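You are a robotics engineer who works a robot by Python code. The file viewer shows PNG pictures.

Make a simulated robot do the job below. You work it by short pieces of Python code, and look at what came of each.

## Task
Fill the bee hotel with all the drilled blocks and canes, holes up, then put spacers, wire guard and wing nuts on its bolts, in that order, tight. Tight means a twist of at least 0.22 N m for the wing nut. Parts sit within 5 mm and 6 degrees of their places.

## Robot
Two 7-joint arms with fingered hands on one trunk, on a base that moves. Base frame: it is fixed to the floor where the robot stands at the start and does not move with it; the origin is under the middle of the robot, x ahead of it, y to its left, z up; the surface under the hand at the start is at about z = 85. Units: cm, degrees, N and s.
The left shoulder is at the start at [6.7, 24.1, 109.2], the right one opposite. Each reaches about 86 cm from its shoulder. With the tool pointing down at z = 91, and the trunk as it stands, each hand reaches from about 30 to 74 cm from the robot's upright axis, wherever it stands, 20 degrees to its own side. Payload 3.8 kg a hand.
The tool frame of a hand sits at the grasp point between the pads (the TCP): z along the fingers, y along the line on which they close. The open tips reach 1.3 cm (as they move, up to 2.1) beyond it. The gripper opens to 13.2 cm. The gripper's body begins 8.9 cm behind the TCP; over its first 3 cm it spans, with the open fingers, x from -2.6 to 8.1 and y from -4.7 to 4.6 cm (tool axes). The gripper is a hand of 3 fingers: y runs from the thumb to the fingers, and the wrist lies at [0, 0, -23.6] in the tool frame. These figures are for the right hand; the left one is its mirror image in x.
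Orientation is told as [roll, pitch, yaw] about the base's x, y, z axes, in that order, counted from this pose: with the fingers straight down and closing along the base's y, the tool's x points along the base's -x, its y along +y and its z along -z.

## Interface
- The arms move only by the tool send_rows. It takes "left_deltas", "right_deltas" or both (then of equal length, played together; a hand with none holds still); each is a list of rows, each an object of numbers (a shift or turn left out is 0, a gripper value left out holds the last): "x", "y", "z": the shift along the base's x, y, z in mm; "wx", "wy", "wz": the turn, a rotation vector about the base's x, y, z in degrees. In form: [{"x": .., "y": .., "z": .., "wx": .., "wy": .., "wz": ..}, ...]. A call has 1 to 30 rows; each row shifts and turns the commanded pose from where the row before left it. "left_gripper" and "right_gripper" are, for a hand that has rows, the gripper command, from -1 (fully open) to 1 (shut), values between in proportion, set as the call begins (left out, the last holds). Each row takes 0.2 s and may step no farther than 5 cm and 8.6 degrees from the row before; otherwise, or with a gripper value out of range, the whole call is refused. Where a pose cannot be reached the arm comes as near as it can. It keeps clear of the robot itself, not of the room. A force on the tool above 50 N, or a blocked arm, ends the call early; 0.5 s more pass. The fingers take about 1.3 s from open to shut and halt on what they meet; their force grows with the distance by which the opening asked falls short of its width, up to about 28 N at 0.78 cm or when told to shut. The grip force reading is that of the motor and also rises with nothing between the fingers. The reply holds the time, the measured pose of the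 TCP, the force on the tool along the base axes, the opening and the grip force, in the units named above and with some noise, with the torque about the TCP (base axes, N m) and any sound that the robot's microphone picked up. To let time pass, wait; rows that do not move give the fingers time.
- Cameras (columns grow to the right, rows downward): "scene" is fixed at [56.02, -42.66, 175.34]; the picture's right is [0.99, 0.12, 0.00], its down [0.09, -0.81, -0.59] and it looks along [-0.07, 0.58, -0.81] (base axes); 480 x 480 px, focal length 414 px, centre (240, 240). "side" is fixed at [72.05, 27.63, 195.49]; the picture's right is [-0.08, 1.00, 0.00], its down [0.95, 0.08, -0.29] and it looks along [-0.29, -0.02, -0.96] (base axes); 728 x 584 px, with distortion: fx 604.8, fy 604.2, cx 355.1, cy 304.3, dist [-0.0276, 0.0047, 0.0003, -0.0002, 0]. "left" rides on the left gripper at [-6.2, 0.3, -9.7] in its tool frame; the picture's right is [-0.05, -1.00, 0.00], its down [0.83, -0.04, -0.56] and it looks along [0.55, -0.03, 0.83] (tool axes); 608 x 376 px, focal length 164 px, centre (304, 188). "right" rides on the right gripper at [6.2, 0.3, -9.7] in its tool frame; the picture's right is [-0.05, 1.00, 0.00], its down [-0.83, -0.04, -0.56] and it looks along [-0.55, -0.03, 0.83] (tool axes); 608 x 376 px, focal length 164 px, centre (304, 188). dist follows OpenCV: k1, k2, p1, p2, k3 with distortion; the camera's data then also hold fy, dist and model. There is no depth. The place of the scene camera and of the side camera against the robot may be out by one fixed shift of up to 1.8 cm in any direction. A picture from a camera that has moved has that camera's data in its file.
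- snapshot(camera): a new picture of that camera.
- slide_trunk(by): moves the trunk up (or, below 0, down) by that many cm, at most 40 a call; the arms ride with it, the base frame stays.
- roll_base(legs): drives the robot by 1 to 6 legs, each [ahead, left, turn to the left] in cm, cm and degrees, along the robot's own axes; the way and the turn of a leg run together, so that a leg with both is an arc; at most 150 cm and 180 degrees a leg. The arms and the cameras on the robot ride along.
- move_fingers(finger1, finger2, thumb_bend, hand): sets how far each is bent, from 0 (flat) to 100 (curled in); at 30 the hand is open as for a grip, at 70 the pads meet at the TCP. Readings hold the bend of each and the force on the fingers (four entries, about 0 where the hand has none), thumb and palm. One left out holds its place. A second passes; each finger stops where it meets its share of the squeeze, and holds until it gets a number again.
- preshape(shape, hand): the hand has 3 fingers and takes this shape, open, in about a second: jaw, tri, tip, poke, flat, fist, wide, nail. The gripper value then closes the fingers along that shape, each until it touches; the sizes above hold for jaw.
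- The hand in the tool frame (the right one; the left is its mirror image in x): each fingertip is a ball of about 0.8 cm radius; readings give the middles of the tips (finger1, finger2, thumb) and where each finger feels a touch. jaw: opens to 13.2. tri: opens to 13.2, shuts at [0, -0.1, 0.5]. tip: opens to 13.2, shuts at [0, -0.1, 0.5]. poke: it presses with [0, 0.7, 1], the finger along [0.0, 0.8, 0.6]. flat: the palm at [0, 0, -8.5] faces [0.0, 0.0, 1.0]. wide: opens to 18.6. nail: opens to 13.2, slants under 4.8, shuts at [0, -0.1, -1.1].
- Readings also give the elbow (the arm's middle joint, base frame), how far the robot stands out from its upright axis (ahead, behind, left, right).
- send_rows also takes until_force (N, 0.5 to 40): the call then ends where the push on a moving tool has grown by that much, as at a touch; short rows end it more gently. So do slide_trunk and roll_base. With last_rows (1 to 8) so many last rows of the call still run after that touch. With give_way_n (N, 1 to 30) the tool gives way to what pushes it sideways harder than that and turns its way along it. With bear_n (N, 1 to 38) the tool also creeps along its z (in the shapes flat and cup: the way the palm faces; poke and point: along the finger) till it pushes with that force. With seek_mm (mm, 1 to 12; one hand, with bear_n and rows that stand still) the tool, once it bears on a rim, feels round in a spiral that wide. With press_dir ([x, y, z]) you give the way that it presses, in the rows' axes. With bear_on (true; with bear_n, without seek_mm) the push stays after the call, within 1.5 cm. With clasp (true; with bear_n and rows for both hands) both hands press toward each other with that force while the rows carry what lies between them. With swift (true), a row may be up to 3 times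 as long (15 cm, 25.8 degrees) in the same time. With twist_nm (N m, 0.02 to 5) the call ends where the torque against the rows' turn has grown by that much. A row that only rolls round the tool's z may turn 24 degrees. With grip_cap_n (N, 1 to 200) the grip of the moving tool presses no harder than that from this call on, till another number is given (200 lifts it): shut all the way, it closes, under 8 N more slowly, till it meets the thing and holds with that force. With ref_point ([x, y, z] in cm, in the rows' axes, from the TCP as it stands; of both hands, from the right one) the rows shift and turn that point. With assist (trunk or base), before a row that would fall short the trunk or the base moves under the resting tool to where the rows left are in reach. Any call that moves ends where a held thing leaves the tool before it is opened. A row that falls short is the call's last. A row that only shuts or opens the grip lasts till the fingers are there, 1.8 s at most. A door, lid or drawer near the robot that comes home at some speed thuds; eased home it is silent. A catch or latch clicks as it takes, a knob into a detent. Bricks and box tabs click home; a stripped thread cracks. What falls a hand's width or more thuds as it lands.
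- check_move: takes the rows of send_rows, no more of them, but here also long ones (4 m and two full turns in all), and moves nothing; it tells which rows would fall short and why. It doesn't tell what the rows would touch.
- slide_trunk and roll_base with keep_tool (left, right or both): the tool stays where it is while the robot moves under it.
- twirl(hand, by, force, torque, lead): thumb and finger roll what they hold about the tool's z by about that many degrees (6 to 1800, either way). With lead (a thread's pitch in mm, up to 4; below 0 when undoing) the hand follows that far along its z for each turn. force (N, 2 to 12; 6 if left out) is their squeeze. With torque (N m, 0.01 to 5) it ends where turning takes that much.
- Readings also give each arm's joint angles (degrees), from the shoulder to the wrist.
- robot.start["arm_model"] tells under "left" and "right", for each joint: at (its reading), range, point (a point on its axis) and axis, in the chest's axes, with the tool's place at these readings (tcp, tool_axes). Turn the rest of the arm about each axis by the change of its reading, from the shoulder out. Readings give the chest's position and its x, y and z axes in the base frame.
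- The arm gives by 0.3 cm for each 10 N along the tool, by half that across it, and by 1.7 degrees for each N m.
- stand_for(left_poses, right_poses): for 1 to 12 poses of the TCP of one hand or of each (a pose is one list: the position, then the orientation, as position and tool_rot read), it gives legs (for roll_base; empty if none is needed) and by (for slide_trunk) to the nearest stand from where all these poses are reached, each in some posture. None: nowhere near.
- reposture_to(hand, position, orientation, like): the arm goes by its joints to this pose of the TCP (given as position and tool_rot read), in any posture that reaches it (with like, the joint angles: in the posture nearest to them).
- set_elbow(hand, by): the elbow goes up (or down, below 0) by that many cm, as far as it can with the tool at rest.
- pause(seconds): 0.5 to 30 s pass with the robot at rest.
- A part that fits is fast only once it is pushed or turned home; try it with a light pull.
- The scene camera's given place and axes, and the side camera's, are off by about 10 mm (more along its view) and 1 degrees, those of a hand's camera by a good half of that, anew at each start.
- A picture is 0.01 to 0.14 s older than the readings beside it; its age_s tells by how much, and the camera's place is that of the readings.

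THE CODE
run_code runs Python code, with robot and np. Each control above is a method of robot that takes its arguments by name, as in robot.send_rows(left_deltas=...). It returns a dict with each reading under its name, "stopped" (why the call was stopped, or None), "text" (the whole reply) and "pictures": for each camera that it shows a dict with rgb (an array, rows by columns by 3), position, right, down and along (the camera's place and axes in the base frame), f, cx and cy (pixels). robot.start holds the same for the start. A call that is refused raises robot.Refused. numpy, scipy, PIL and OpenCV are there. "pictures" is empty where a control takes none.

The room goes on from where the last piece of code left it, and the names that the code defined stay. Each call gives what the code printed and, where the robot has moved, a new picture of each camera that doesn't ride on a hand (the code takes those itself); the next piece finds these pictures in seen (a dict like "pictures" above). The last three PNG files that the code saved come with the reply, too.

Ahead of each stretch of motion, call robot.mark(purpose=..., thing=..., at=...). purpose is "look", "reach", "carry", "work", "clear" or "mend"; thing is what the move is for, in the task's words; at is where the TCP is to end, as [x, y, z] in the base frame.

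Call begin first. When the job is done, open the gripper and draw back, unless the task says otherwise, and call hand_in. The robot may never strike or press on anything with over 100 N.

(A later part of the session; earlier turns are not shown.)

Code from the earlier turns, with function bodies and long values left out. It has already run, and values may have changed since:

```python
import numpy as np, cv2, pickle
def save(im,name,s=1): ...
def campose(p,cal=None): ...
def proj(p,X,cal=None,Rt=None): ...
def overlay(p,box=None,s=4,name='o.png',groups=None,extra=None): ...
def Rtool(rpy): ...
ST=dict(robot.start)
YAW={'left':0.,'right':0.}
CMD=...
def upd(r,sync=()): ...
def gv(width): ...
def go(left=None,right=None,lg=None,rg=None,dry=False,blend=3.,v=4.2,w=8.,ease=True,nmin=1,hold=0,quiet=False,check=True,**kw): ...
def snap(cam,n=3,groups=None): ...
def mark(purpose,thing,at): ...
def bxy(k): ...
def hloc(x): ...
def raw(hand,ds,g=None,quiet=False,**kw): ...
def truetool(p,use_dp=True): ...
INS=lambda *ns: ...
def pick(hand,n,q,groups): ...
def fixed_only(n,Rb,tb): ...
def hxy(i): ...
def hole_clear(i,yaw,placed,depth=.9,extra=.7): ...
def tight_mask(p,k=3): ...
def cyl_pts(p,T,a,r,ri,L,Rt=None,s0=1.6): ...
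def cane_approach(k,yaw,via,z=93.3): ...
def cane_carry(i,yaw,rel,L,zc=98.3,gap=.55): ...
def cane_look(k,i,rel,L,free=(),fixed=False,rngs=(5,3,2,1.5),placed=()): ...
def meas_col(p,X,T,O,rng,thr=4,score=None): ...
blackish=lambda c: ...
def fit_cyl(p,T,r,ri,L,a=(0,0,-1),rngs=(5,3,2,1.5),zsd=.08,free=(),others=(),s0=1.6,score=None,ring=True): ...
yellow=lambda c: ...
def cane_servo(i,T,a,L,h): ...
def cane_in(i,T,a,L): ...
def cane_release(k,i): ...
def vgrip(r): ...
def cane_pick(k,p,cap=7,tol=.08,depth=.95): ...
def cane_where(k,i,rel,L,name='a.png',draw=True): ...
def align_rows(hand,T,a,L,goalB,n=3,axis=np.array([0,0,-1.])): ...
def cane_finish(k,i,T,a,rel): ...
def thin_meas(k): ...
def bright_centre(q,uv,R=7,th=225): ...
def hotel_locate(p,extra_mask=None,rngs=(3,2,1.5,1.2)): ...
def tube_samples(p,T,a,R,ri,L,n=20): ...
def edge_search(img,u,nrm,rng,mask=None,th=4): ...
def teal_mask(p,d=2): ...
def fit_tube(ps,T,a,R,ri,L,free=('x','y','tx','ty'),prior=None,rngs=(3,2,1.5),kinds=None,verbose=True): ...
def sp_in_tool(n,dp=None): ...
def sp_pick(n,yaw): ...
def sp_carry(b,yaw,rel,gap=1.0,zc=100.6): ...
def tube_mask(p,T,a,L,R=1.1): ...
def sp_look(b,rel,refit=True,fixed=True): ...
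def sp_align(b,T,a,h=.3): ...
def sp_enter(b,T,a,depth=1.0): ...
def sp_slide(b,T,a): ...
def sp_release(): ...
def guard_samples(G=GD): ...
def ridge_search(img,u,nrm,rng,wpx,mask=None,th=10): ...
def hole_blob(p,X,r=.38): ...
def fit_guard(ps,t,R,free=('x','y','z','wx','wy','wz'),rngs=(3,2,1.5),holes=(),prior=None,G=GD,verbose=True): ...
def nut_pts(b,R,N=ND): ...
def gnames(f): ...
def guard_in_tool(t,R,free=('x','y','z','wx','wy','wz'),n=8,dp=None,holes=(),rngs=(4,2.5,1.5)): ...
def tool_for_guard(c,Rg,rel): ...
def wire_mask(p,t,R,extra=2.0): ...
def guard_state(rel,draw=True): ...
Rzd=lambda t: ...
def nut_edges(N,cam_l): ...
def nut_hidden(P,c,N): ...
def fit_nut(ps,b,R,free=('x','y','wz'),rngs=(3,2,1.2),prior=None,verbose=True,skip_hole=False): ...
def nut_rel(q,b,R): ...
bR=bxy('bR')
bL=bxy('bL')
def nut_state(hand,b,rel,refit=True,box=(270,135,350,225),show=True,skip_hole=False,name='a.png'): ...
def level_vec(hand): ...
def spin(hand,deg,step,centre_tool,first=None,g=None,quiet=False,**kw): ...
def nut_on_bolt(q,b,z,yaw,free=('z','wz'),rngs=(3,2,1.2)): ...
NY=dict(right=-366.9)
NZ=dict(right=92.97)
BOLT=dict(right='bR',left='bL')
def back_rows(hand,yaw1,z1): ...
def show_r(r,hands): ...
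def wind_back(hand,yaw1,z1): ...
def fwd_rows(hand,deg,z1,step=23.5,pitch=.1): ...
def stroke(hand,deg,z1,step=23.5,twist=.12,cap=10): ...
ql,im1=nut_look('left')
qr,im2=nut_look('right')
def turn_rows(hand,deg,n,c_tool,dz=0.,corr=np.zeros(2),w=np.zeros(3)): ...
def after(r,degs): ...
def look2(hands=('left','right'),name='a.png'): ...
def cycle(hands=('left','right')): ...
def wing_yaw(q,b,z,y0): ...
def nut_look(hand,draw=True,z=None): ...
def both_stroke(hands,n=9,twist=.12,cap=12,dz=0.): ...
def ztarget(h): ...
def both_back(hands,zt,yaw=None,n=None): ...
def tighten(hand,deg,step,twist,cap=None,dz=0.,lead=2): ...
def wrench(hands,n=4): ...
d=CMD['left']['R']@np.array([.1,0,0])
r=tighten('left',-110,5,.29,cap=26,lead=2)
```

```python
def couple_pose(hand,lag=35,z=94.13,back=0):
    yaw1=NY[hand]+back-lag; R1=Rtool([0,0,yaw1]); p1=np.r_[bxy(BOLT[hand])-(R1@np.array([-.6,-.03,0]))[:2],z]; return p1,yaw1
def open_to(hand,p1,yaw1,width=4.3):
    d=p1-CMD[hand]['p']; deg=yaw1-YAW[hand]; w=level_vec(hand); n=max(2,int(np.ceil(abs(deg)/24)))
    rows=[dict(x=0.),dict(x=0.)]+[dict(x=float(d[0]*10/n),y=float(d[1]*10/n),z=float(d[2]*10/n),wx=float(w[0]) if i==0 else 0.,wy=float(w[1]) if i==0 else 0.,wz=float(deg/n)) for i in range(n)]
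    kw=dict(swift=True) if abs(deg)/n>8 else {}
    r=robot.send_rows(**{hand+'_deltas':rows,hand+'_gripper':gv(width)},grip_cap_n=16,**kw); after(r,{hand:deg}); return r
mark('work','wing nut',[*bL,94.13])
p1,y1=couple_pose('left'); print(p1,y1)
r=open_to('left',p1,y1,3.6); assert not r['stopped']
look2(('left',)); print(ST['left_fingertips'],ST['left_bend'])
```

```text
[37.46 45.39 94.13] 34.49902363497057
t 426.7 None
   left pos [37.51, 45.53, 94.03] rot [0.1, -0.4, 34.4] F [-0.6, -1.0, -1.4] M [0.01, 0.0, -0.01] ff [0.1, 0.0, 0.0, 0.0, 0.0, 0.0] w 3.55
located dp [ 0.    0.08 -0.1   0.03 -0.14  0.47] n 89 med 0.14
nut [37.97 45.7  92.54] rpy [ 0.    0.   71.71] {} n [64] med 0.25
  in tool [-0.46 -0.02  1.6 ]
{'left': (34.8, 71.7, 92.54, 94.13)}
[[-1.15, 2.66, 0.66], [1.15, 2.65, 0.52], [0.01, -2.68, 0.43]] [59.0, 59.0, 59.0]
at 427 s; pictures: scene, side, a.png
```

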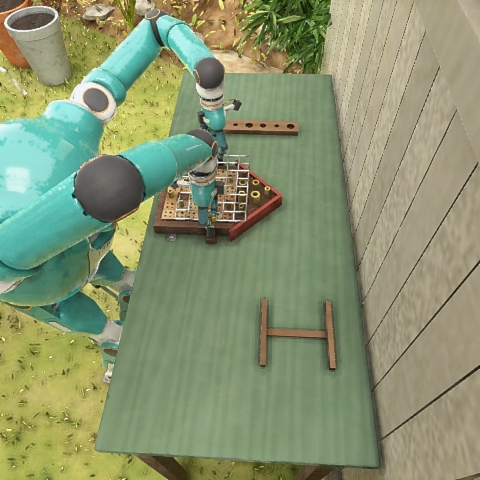

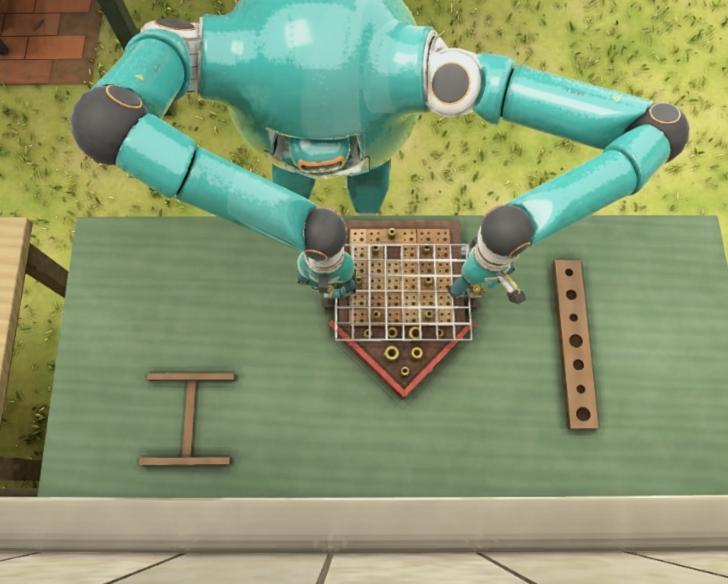

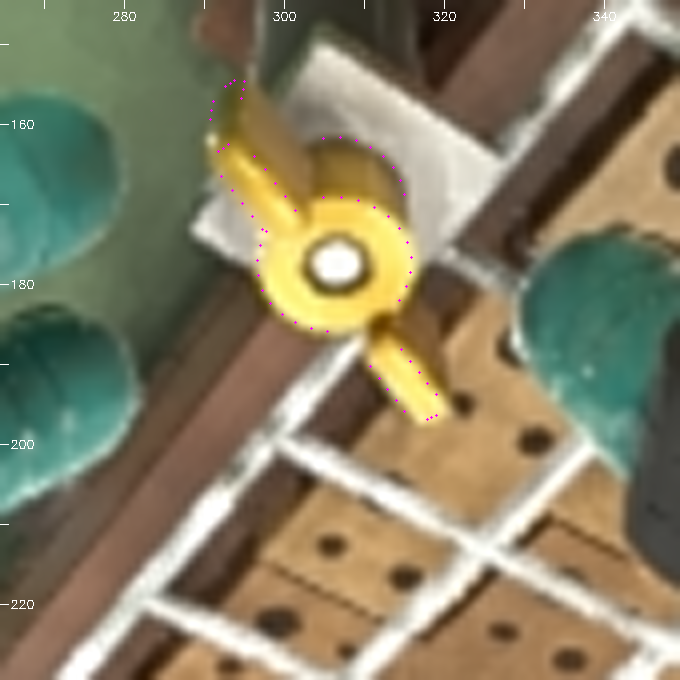

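```python
d=CMD['left']['R']@np.array([.13,0,0]); r=raw('left',[[d[0],d[1],0,0,0,4.]],quiet=True); YAW['left']=ST['left_tool_rot'][2]
r=upd(robot.move_fingers(finger1=70,thumb_bend=70,hand='left')); show_r(r,['left']); print(ST['left_fingertips'],ST.get('left_touch'),ST['left_bend'])
look2(('left',))
```

```text
t 428.4 None
   left pos [37.7, 45.32, 94.19] rot [-0.3, -0.5, 38.4] F [6.9, -3.9, 1.1] M [-0.02, -0.01, 0.11] ff [3.8, 0.0, 0.0, 0.1, 11.1, 0.0] w 0.83
[[-1.15, 1.12, 0.57], [1.15, 2.65, 0.52], [-0.07, -0.77, 0.37]] [[-1.29, 0.95, 0.58], None, [0.17, -0.55, 0.42]] [68.0, 59.0, 70.0]
located dp [-0.05  0.12 -0.1   0.03  0.11  0.02] n 91 med 0.09
nut [37.97 45.7  92.58] rpy [ 0.    0.   72.76] {} n [39] med 0.22
  in tool [-0.52  0.15  1.59]
{'left': (38.5, 72.8, 92.58, 94.17)}
at 428 s; pictures: scene, side, a.png
```

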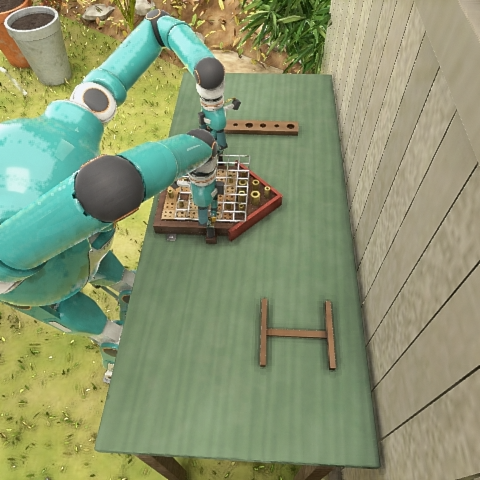

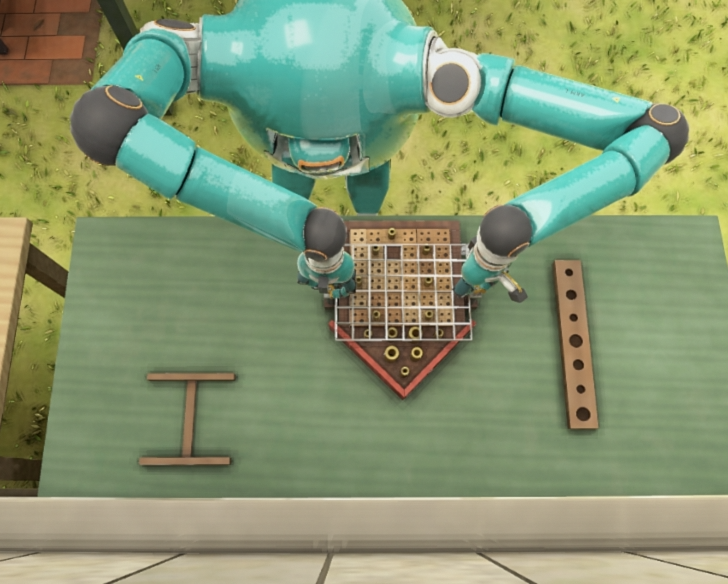

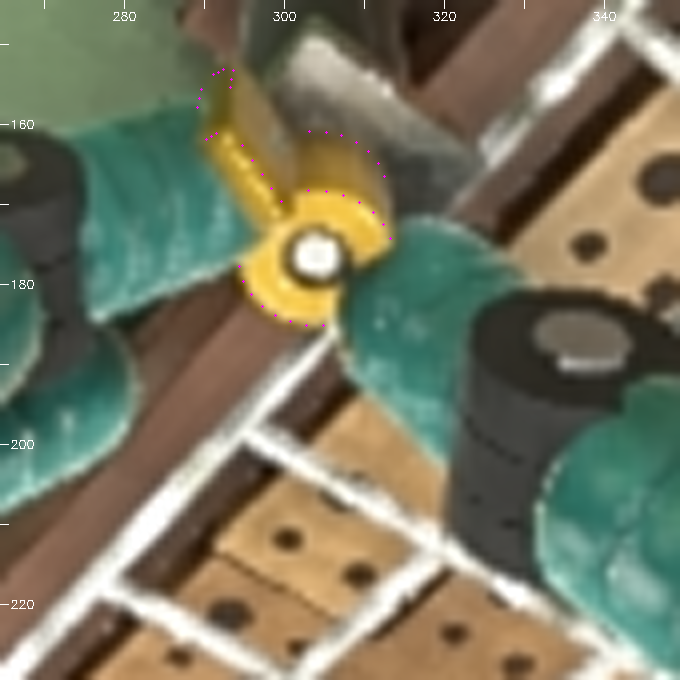

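```python
def tips_overlay(hand,q,box=(275,140,335,210),s=12):
    tt,Rt=truetool(q); c=campose(q)[1]; X=[]
    for tp in ST[hand+'_fingertips']:
        P=tt+Rt@np.array(tp); v=P-c; v/=np.linalg.norm(v); e1=np.cross(v,[0,0,1.]); e1/=np.linalg.norm(e1); e2=np.cross(v,e1)
        X+=[P+.8*(np.cos(t)*e1+np.sin(t)*e2) for t in np.linspace(0,6.28,40)]+[P]
    return overlay(q,box,s,None,[],np.array(X))
ql,_=nut_look('left',False); qr,_=nut_look('right',False); wrench(('left','right'),2)
save(np.hstack([tips_overlay('left',ql),tips_overlay('right',qr,(280,155,340,225))]),'a.png')
```

```text
located dp [-0.05  0.12 -0.1   0.03  0.11  0.02] n 91 med 0.09
nut [37.97 45.7  92.6 ] rpy [ 0.    0.   72.79] {} n [39] med 0.26
  in tool [-0.52  0.15  1.58]
located dp [ 0.09 -0.02  0.05 -0.1  -0.07 -0.07] n 107 med 0.09
nut [39.91 19.72 92.62] rpy [ 0.    0.   14.06] {} n [35] med 0.33
  in tool [-0.28  0.13  1.51]
Traceback (most recent call last):
  File "code177", line 7, in <module>
    ql,_=nut_look('left',False); qr,_=nut_look('right',False); wrench(('left','right'),2)
                                                               ~~~~~~^^^^^^^^^^^^^^^^^^^^
  File "code168", line 5, in wrench
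    print(h,'M',Ms.mean(0).round(3),'Mz',Ms[:,2],'F',np.mean([x[h+'_mean force'] for x in R_],0),'ff',np.mean([x[h+'_finger forces'] for x in R_],0),'\n touch',np.mean(T_,0).round(2).tolist() if T_ else None,'tips',R_[-1][h+'_fingertips'])
                                                                                                                                                                ~~~~~~~^^^^^^
ValueError: setting an array element with a sequence. The requested array has an inhomogeneous shape after 2 dimensions. The detected shape was (2, 3) + inhomogeneous part.
at 429 s; pictures: scene, side
```

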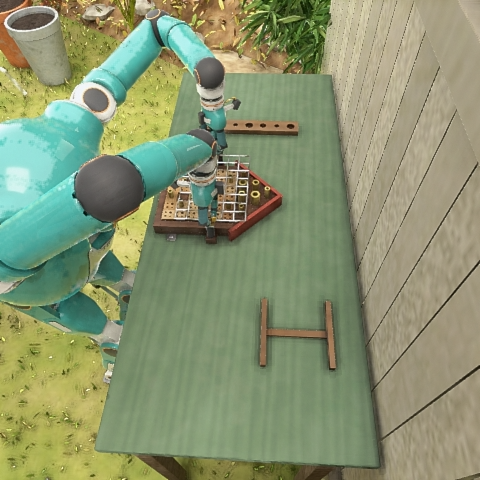

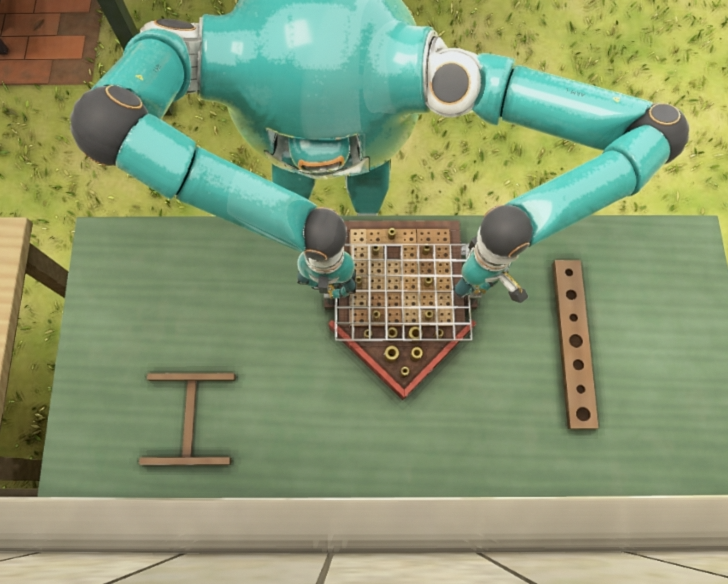

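```python
def wrench(hands,n=2):
    R_=[robot.pause(seconds=.5) for i in range(n)]; upd(R_[-1])
    for h in hands:
        Ms=np.array([x[h+'_moment'] for x in R_])
        print(h,'M',Ms.mean(0).round(3),'Mz',Ms[:,2],'F',np.mean([x[h+'_mean force'] for x in R_],0),'ff',np.mean([x[h+'_finger forces'] for x in R_],0),'\n touch',R_[-1].get(h+'_touch'),'tips',R_[-1][h+'_fingertips'])
for h in('left','right'): print(h,[ST.get(h+k) for k in('_moment','_mean force','_finger forces','_fingertips','_touch','_bend')])
ql,_=nut_look('left',False); qr,_=nut_look('right',False)
save(np.hstack([tips_overlay('left',ql),tips_overlay('right',qr,(280,155,340,225))]),'a.png')
```

```text
left [[-0.06, -0.01, 0.09], [3.93, -1.08, 1.24], [2.5, 0.1, 0.0, 0.0, 6.6, 0.0], [[-1.2, 1.01, 0.64], [1.15, 2.65, 0.52], [-0.02, -0.93, 0.38]], [[-1.25, 0.72, 0.55], None, [0.22, -0.67, 0.4]], [69.0, 59.0, 70.0]]
right [[0.04, 0.02, 0.09], [-2.31, -0.61, 0.0], [4.1, 19.5, 0.0, 0.1, 26.2, 0.0], [[1.26, 0.64, 0.39], [-1.28, 1.07, 0.53], [-0.13, -1.05, 0.39]], [[0.99, -0.02, 0.46], [-1.21, 0.61, 0.5], [-0.22, -0.53, 0.27]], [71.0, 68.0, 68.0]]
located dp [ 0.12  0.01  0.02 -0.01 -0.01  0.16] n 81 med 0.09
nut [37.97 45.7  92.58] rpy [ 0.    0.   67.11] {} n [41] med 0.23
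  in tool [-0.49  0.08  1.61]
located dp [ 0.1  -0.03  0.04 -0.07 -0.05 -0.06] n 103 med 0.09
nut [39.91 19.72 92.62] rpy [ 0.    0.   13.85] {} n [36] med 0.4
  in tool [-0.28  0.12  1.51]
at 429 s; pictures: a.png
```

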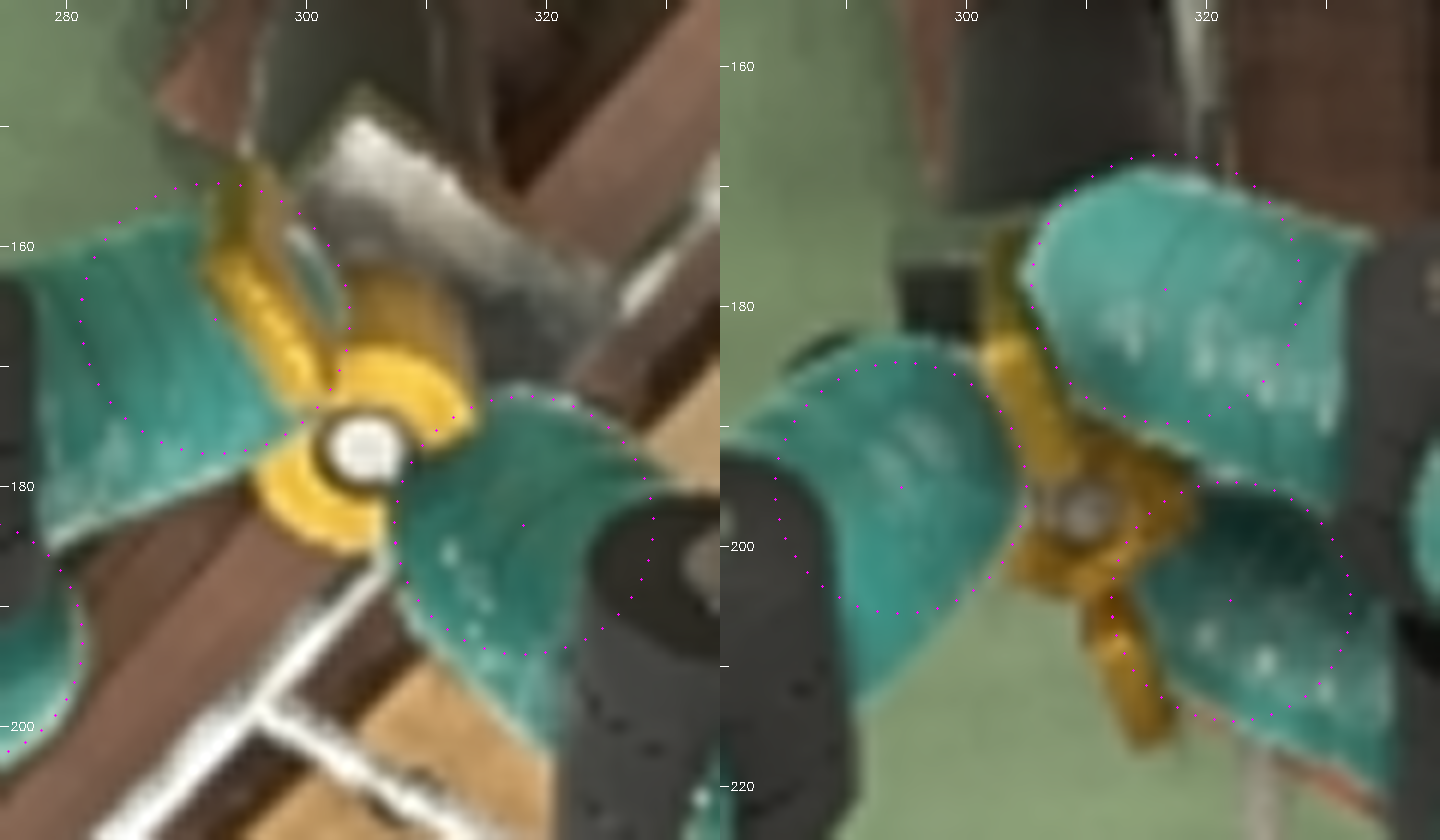

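```python
p0=CMD['right']['p']; mark('clear','wing nut',[42,0,106])
r=robot.send_rows(right_deltas=[dict(x=0.),dict(z=3.),dict(z=10.),dict(z=20.)],right_gripper=gv(4.5)); after(r,dict(right=0)); assert not r['stopped']
wps=[[40.3,16,101,YAW['right']+20],[42,0,106,YAW['right']+70]]
t=go(right=wps,dry=True); assert t.startswith('every')
r=go(right=wps,rg=gv(8)); assert not r['stopped']
print([ST.get('left'+k) for k in('_moment','_force','_finger forces','_fingertips','_touch','_bend')])
ql,_=nut_look('left',False); s_=snap('scene',6); d_=snap('side',6); ims=[tips_overlay('left',ql)]
for x in(s_,d_):
    u=proj(x,np.r_[bR,93]).round().astype(int); ims.append(overlay(x,(u[0]-15,u[1]-17,u[0]+15,u[1]+25),20,None,[],nut_pts(np.r_[bR,92.58],Rzd(14))[::4]))
save(np.hstack(ims),'a.png')
```

```text
t 431.7 None
   right pos [39.78, 19.51, 97.29] rot [0.3, 0.0, -0.7] F [0.4, 1.1, -0.8] M [-0.04, 0.02, -0.03] ff [0.0, 0.0, 0.0, 0.0, 0.0, 0.0] w 4.4
11 rows every row is in reach
right fingertips at the last pose, as now bent (base frame): [[38.7, 0.1, 105.5], [39.6, 2.3, 105.5], [44.9, -1.0, 105.7]]
t 434.3 stopped None
  right pos [42.04, -0.02, 105.98] rot [-0.1, -0.1, 69.2] cmd [ 42.   0. 106.] F [-0.4, 0.3, -0.4] M [-0.01, 0.0, 0.0] w 7.84 g 0.1 ff [0.0, 0.0, 0.0]
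  * left_touch: [[-1.17, 0.95, 0.68], -, [0.1, -0.6, 0.37]]
  * right joints allow a turn about the tool's z of: [90.0, -270.0]
[[0.06, -0.04, 0.1], [5.7, -3.6, 2.5], [5.9, 0.0, 0.1, 0.0, 12.3, 0.0], [[-1.26, 1.14, 0.57], [1.15, 2.65, 0.52], [-0.02, -0.93, 0.38]], [[-1.17, 0.95, 0.68], None, [0.1, -0.6, 0.37]], [67.0, 59.0, 70.0]]
located dp [ 0.12 -0.03 -0.05 -0.08 -0.12  0.05] n 94 med 0.11
nut [37.97 45.7  92.57] rpy [ 0.    0.   57.47] {} n [48] med 0.41
  in tool [-0.5   0.19  1.64]
at 434 s; pictures: scene, side, a.png
```

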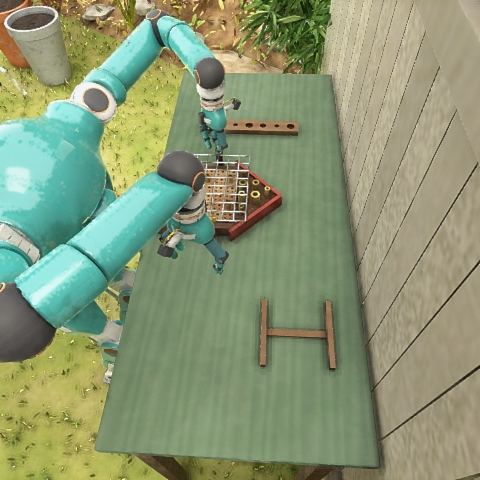

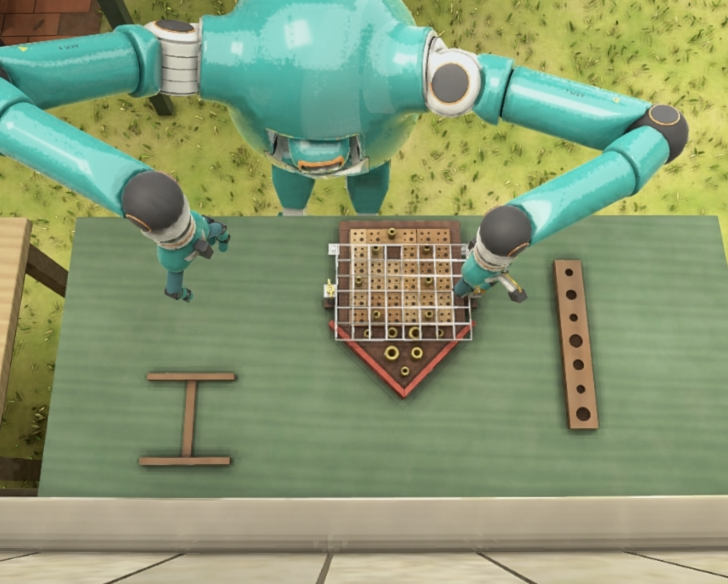

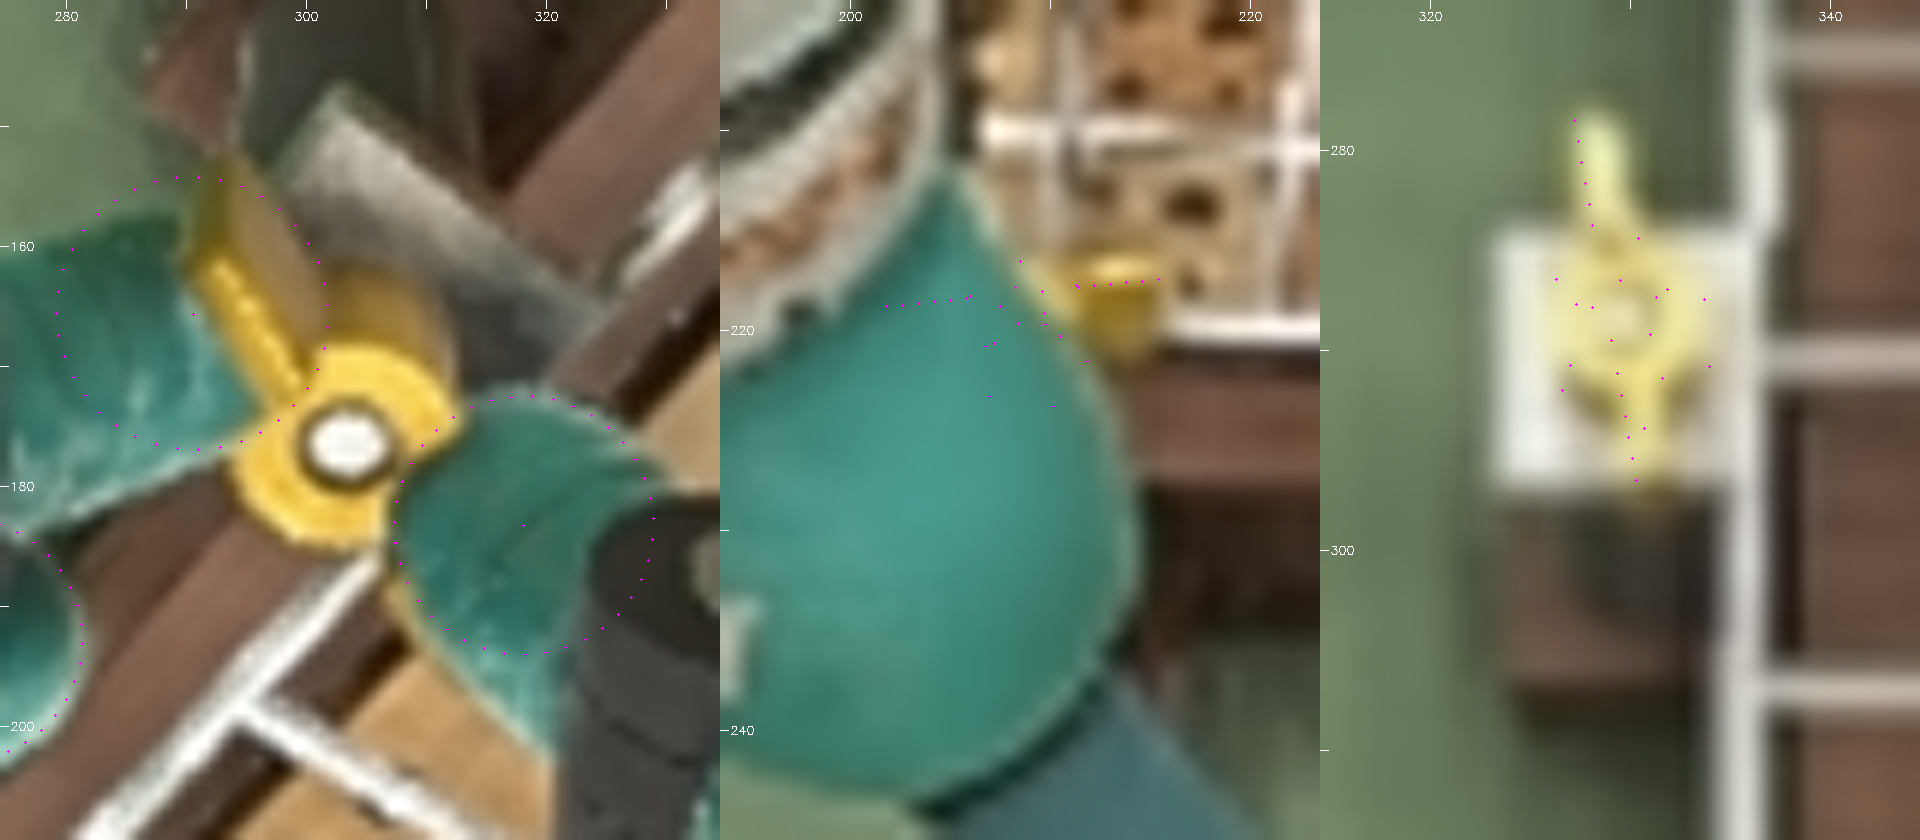

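```python
q,im=nut_look('left',draw=False)
im2=tips_overlay('left',q)
save(im,'a.png'); save(im2,'b.png')
print(YAW,NY,NZ)
print({k:ST[k] for k in ST if k.startswith('left')})
```

```text
located dp [ 0.12 -0.03 -0.05 -0.08 -0.12  0.05] n 94 med 0.11
nut [37.97 45.7  92.56] rpy [ 0.    0.   57.53] {} n [47] med 0.43
  in tool [-0.5   0.19  1.65]
{'left': np.float64(38.620574401501614), 'right': np.float64(-290.8)} {'right': np.float64(-346.1483107078801), 'left': np.float64(57.531836728881245)} {'right': np.float64(92.61522282269938), 'left': np.float64(92.56177716428803)}
{'left_position': [37.78, 45.32, 94.18], 'left_tool_rot': [-0.1, -0.4, 38.6], 'left_force': [5.7, -3.6, 2.5], 'left_moment': [0.06, -0.04, 0.1], 'left_width': 1.0, 'left_gripper_force': 9.2, 'left_shape': 'fingers', 'left_bend': [67.0, 59.0, 70.0], 'left_finger forces': [5.9, 0.0, 0.1, 0.0, 12.3, 0.0], 'left_fingertips': [[-1.26, 1.14, 0.57], [1.15, 2.65, 0.52], [-0.02, -0.93, 0.38]], 'left_joint angles': [76.6, 96.4, -38.6, 130.2, -76.2, 92.8, 5.6], 'left_elbow': [18.85, 68.82, 115.72], "left joints allow a turn about the tool's z of": [180.0, -160.0], 'left_mean force': [3.93, -1.08, 1.24], 'left_touch': [[-1.17, 0.95, 0.68], None, [0.1, -0.6, 0.37]]}
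at 434 s; pictures: a.png, b.png
```

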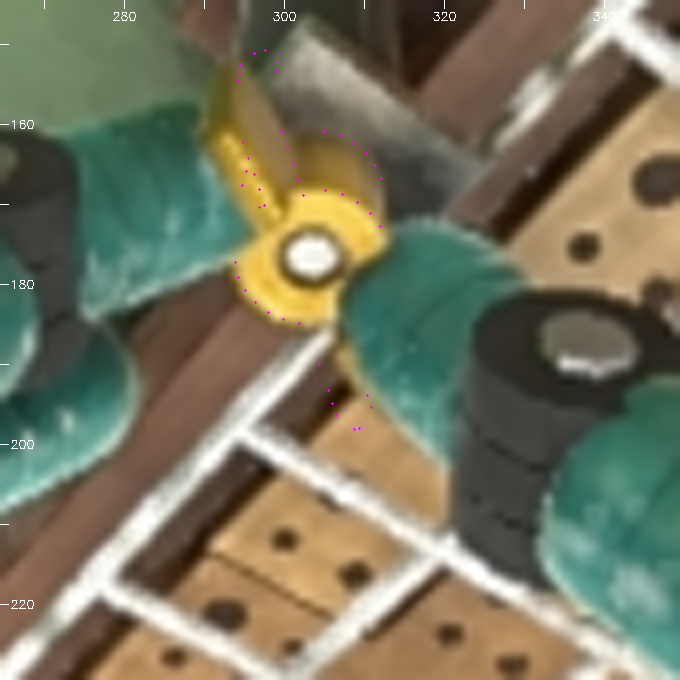

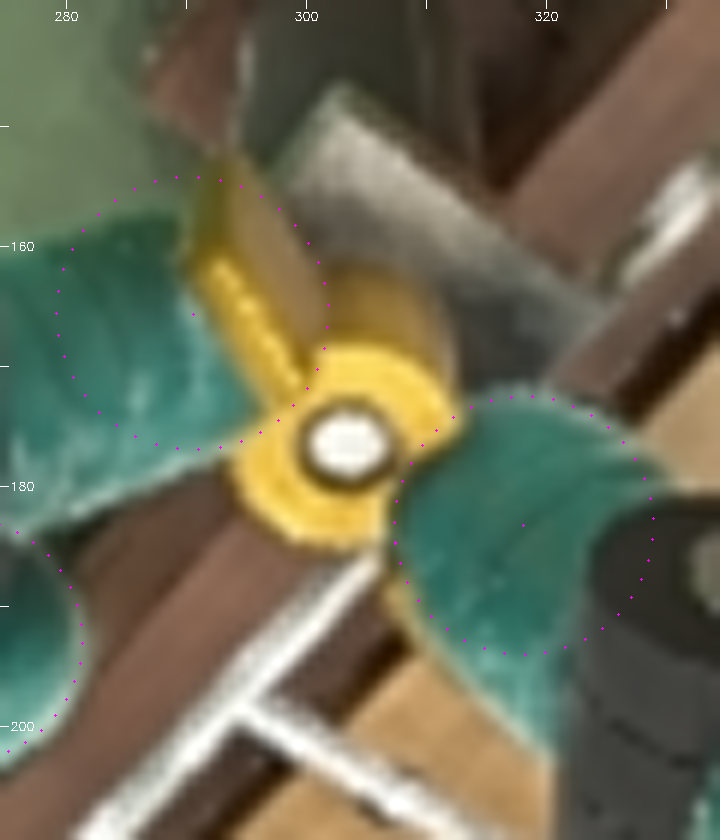

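```python
def turn_nog(hand,deg,step,twist):
    n=int(round(abs(deg)/step)); rows=[dict(wz=float(deg/n)) for i in range(n)]
    ref=np.r_[bxy(BOLT[hand])-CMD[hand]['p'][:2],0]
    r=robot.send_rows(**{hand+'_deltas':rows},twist_nm=twist,ref_point=[float(x) for x in ref]); after(r,{hand:deg}); print('   tips',ST[hand+'_fingertips'],ST.get(hand+'_touch'),ST[hand+'_finger forces']); return r
mark('work','left wing nut',[37.8,45.3,94.2])
r=turn_nog('left',-24,2,0.2)
q,im=nut_look('left',draw=False); im2=tips_overlay('left',q); save(im,'a.png'); save(im2,'b.png'); print(YAW,NY)
```

```text
t 436.1 stopped in row 6 (left hand): the torque grew by the amount asked; the commanded pose is now the measured one
   left pos [37.62, 45.38, 94.24] rot [-0.6, -0.7, 29.5] F [2.4, -3.1, -1.3] M [0.03, 0.0, 0.26] ff [9.9, 0.0, 0.0, 0.1, 13.1, 0.1] w 1.27
   ['stopped in row 6 (left hand): the torque grew by the amount asked; the commanded pose is now the measured one']
   tips [[-1.18, 1.3, 0.7], [1.15, 2.65, 0.52], [0.01, -1.1, 0.49]] [[-1.36, 1.09, 0.7], None, [0.29, -0.8, 0.43]] [9.9, 0.0, 0.0, 0.1, 13.1, 0.1]
located dp [ 0.08  0.02  0.2  -0.04 -0.01  0.01] n 94 med 0.1
nut [37.97 45.7  92.56] rpy [ 0.    0.   56.21] {} n [53] med 0.29
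  in tool [-0.46  0.18  1.71]
{'left': np.float64(29.635287122433112), 'right': np.float64(-290.2)} {'right': np.float64(-346.1483107078801), 'left': np.float64(56.20529853052082)}
at 436 s; pictures: scene, side, a.png, b.png
```

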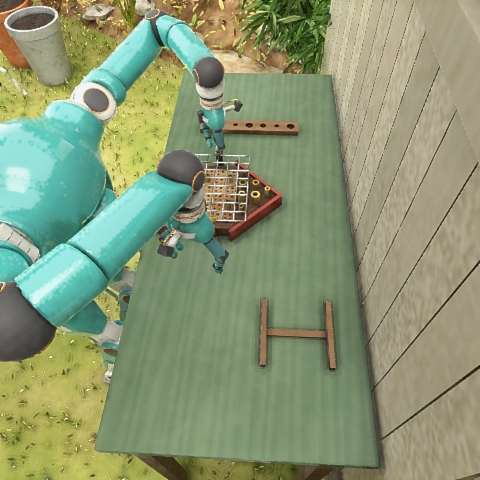

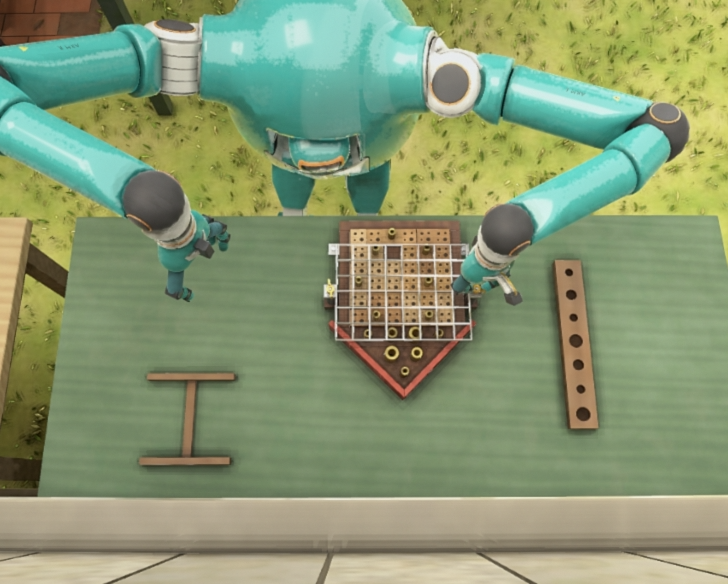

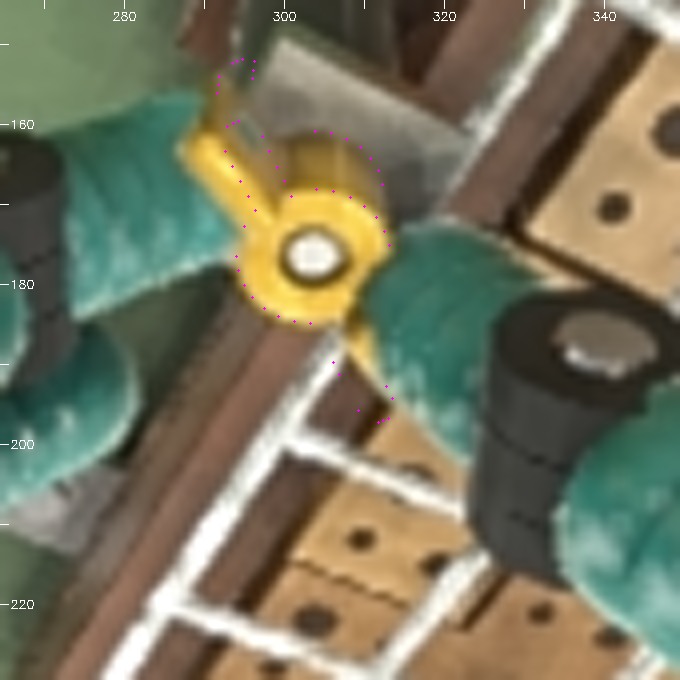

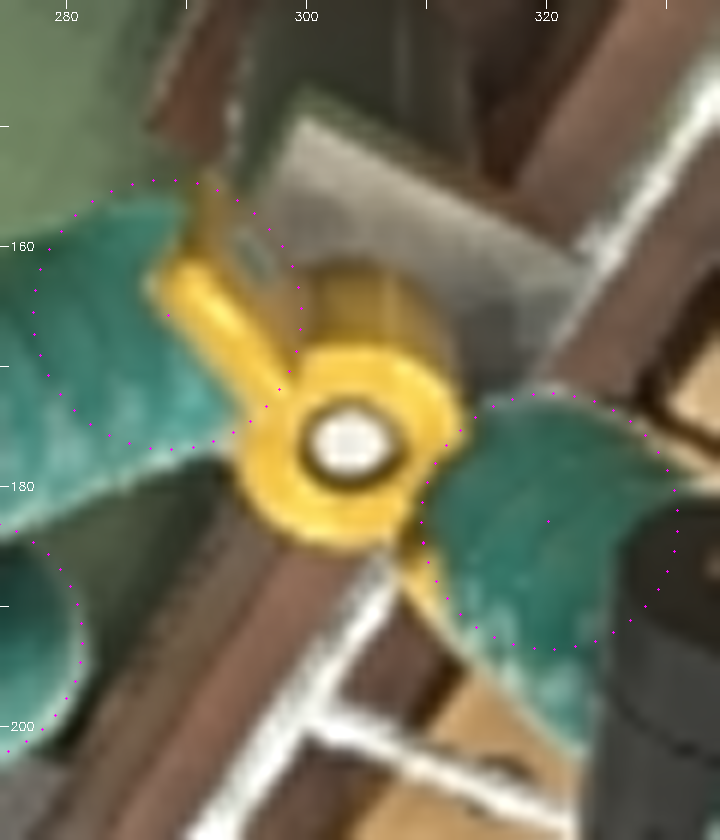

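```python
def bolt_torque(hand,n=2):
    R_=[robot.pause(seconds=.5) for i in range(n)]; upd(R_[-1])
    for x in R_:
        F=np.array(x[hand+'_mean force']); Fi=np.array(x[hand+'_force']); Mm=np.array(x[hand+'_moment']); p=np.array(x[hand+'_position'])
        rr=(np.r_[bxy(BOLT[hand]),93.5]-p)/100
        print('t',x['clock'],'M',Mm,'F',Fi,'meanF',F,'about bolt',round(float((Mm-np.cross(rr,F))[2]),3),'ff',x[hand+'_finger forces'],'touch',x.get(hand+'_touch'),'rot',x[hand+'_tool_rot'])
bolt_torque('left',2)
q,im=nut_look('left',draw=False); save(im,'a.png'); print(YAW,NY)
```

```text
t 436.6 M [-0.01 -0.01  0.22] F [ 1.3 -1.1 -0.4] meanF [ 1.71 -1.72  0.17] about bolt 0.231 ff [8.3, 0.0, 0.0, 0.0, 10.5, 0.0] touch [[-1.37, 1.04, 0.71], None, [0.34, -0.94, 0.46]] rot [-0.4, -0.7, 29.4]
t 437.1 M [ 0.03 -0.01  0.21] F [ 2.1 -1.3  0.2] meanF [ 2.28 -1.66  0.44] about bolt 0.22 ff [8.2, 0.0, 0.1, 0.0, 10.7, 0.0] touch [[-1.36, 1.04, 0.64], None, [0.31, -0.96, 0.49]] rot [-0.4, -0.7, 29.4]
located dp [ 0.03  0.1  -0.03 -0.07  0.02  0.02] n 87 med 0.09
nut [37.97 45.7  92.58] rpy [ 0.    0.   66.62] {} n [53] med 0.28
  in tool [-0.46  0.09  1.71]
{'left': np.float64(29.492937069034753), 'right': np.float64(-290.2)} {'right': np.float64(-346.1483107078801), 'left': np.float64(66.61705046818878)}
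at 437 s; pictures: scene, side, a.png
```

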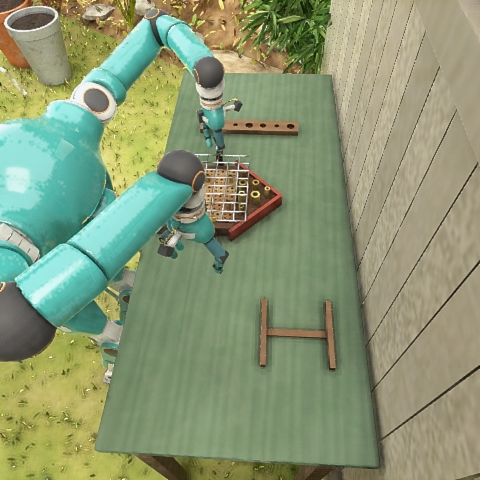

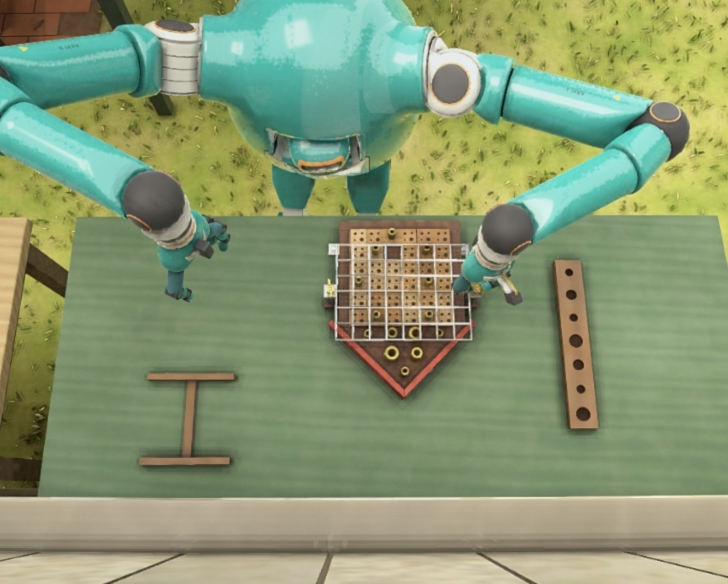

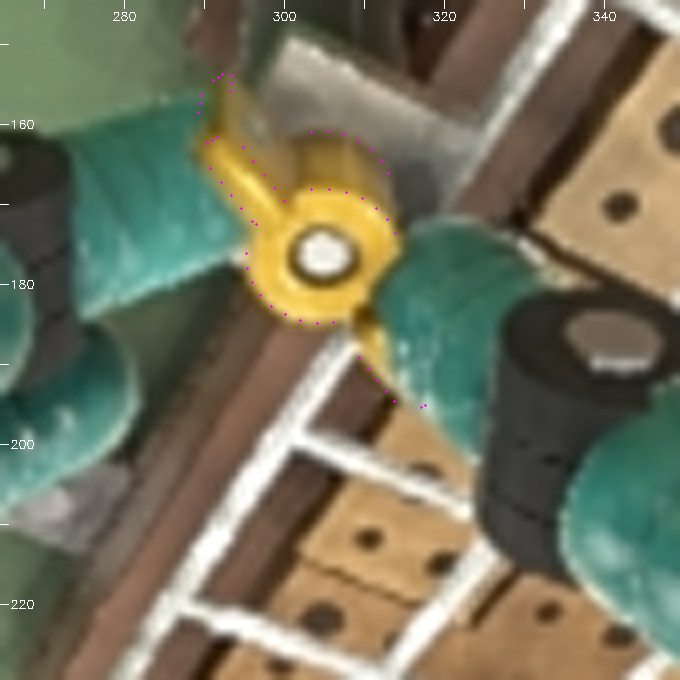

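```python
def turn_nog(hand,deg,step,twist,**kw):
    n=int(round(abs(deg)/step)); rows=[dict(wz=float(deg/n)) for i in range(n)]
    ref=np.r_[bxy(BOLT[hand])-CMD[hand]['p'][:2],0]
    r=robot.send_rows(**{hand+'_deltas':rows},twist_nm=twist,ref_point=[float(x) for x in ref],**kw); after(r,{hand:deg}); print('   tips',ST[hand+'_fingertips'],ST.get(hand+'_touch'),ST[hand+'_finger forces']); return r
mark('work','left wing nut',[37.6,45.4,94.2])
r=turn_nog('left',-16,2,0.14,grip_cap_n=22)
q,im=nut_look('left',draw=False); im2=tips_overlay('left',q); save(im,'a.png'); save(im2,'b.png'); print(YAW,NY)
```

```text
t 438.2 stopped in row 4 (left hand): the torque grew by the amount asked; the commanded pose is now the measured one
   left pos [37.55, 45.47, 94.3] rot [-0.5, -0.6, 25.5] F [1.4, -0.6, 0.8] M [-0.04, 0.02, 0.25] ff [9.6, 0.1, 0.1, 0.1, 10.8, 0.0] w 1.39
   ['stopped in row 4 (left hand): the torque grew by the amount asked; the commanded pose is now the measured one']
   tips [[-1.18, 1.3, 0.7], [1.15, 2.65, 0.52], [-0.01, -1.38, 0.53]] [[-1.39, 1.0, 0.74], None, [0.3, -0.99, 0.56]] [9.6, 0.1, 0.1, 0.1, 10.8, 0.0]
located dp [ 0.05 -0.05 -0.   -0.07  0.06  0.05] n 94 med 0.14
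nut [37.97 45.7  92.56] rpy [ 0.    0.   54.12] {} n [57] med 0.35
  in tool [-0.46  0.04  1.77]
{'left': np.float64(25.58085738901059), 'right': np.float64(-290.2)} {'right': np.float64(-346.1483107078801), 'left': np.float64(54.12328089697405)}
at 438 s; pictures: scene, side, a.png, b.png
```

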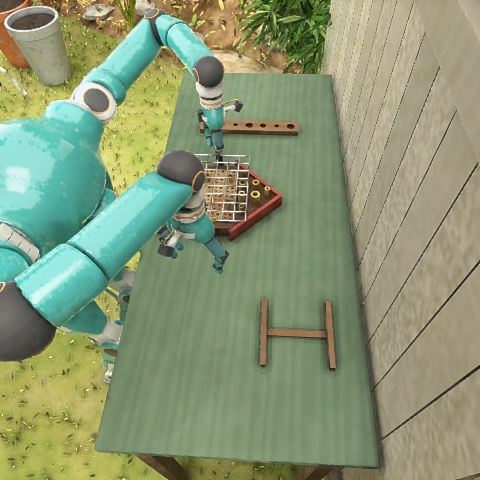

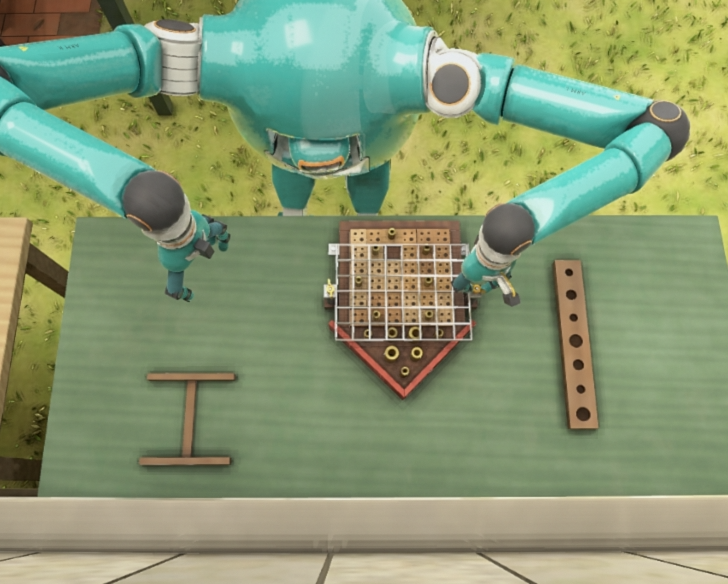

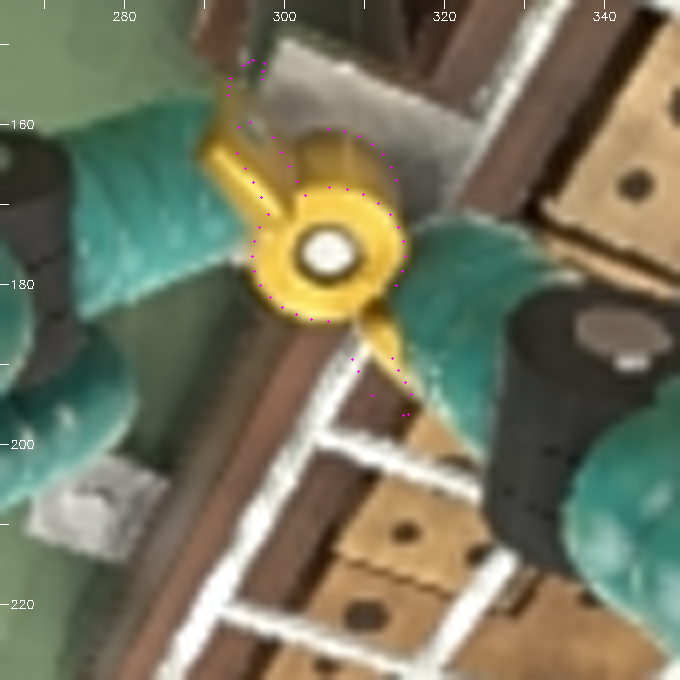

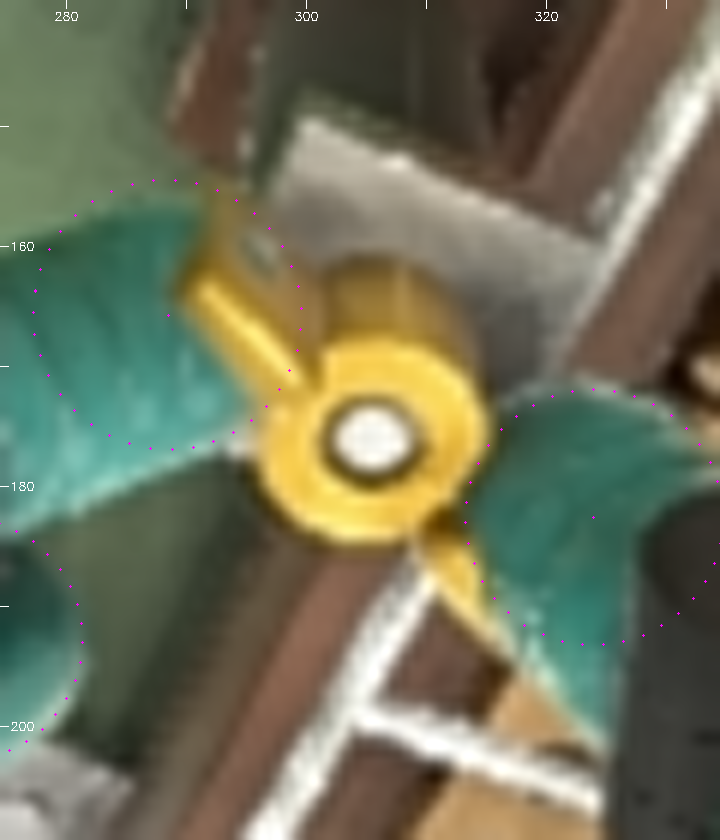

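```python
def ridge_yaw(q,hand,zr=None):
    # wing direction from the bright yellow top ridge, unprojected at the wing top height
    img=q['rgb'].astype(float); Hh,Ww=img.shape[:2]
    b=bxy(BOLT[hand]); best=[]
    zr=zr or NZ[hand]+1.25
    out=[]
    for a in np.arange(0,180,1.):
        e=np.array([np.cos(np.radians(a)),np.sin(np.radians(a))]); P=np.array([np.r_[b+e*s,zr] for s in list(np.arange(.85,1.5,.1))+list(-np.arange(.85,1.5,.1))])
        uv=proj(q,P); from scipy.ndimage import map_coordinates
        v=np.array([map_coordinates(img[...,k],[uv[:,1],uv[:,0]],order=1) for k in range(3)])
        out.append((v[0]+v[1]-1.2*v[2]).mean())
    out=np.array(out); return out.argmax(),out
try:
    for dz in (1.0,1.2,1.4): print(dz,ridge_yaw(q,'left',NZ['left']+dz)[0])
except Exception as e: print('ERR',e)
q_prev=q
mark('work','left wing nut',[37.55,45.47,94.3])
r=upd(robot.move_fingers(finger1=70,thumb_bend=70,hand='left')); print(r['stopped'],r['left_moment'],r['left_force'],r['left_finger forces'],r['left_fingertips'],r['left_bend'],r.get('left_touch'))
q,im=nut_look('left',draw=False); im2=tips_overlay('left',q); save(im,'a.png'); save(im2,'b.png'); print(YAW,NY)
try:
    for dz in (1.0,1.2,1.4): print(dz,ridge_yaw(q,'left',NZ['left']+dz)[0])
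except Exception as e: print('ERR',e)
```

```text
1.0 56
1.2 56
1.4 61
None [0.03, 0.05, 0.39] [2.8, -4.0, -2.3] [14.9, 0.0, 0.0, 0.0, 19.0, 0.0] [[-1.21, 1.42, 0.68], [1.15, 2.65, 0.52], [-0.07, -1.09, 0.34]] [66.0, 59.0, 69.0] [[-1.42, 1.12, 0.67], None, [0.26, -0.75, 0.46]]
located dp [ 0.14  0.12  0.05 -0.12 -0.03  0.13] n 97 med 0.12
nut [37.97 45.7  92.56] rpy [ 0.    0.   65.56] {} n [44] med 0.2
  in tool [-0.45  0.18  1.67]
{'left': np.float64(25.56419072958755), 'right': np.float64(-290.2)} {'right': np.float64(-346.1483107078801), 'left': np.float64(65.5573269888084)}
1.0 75
1.2 70
1.4 65
at 439 s; pictures: scene, side, a.png, b.png
```

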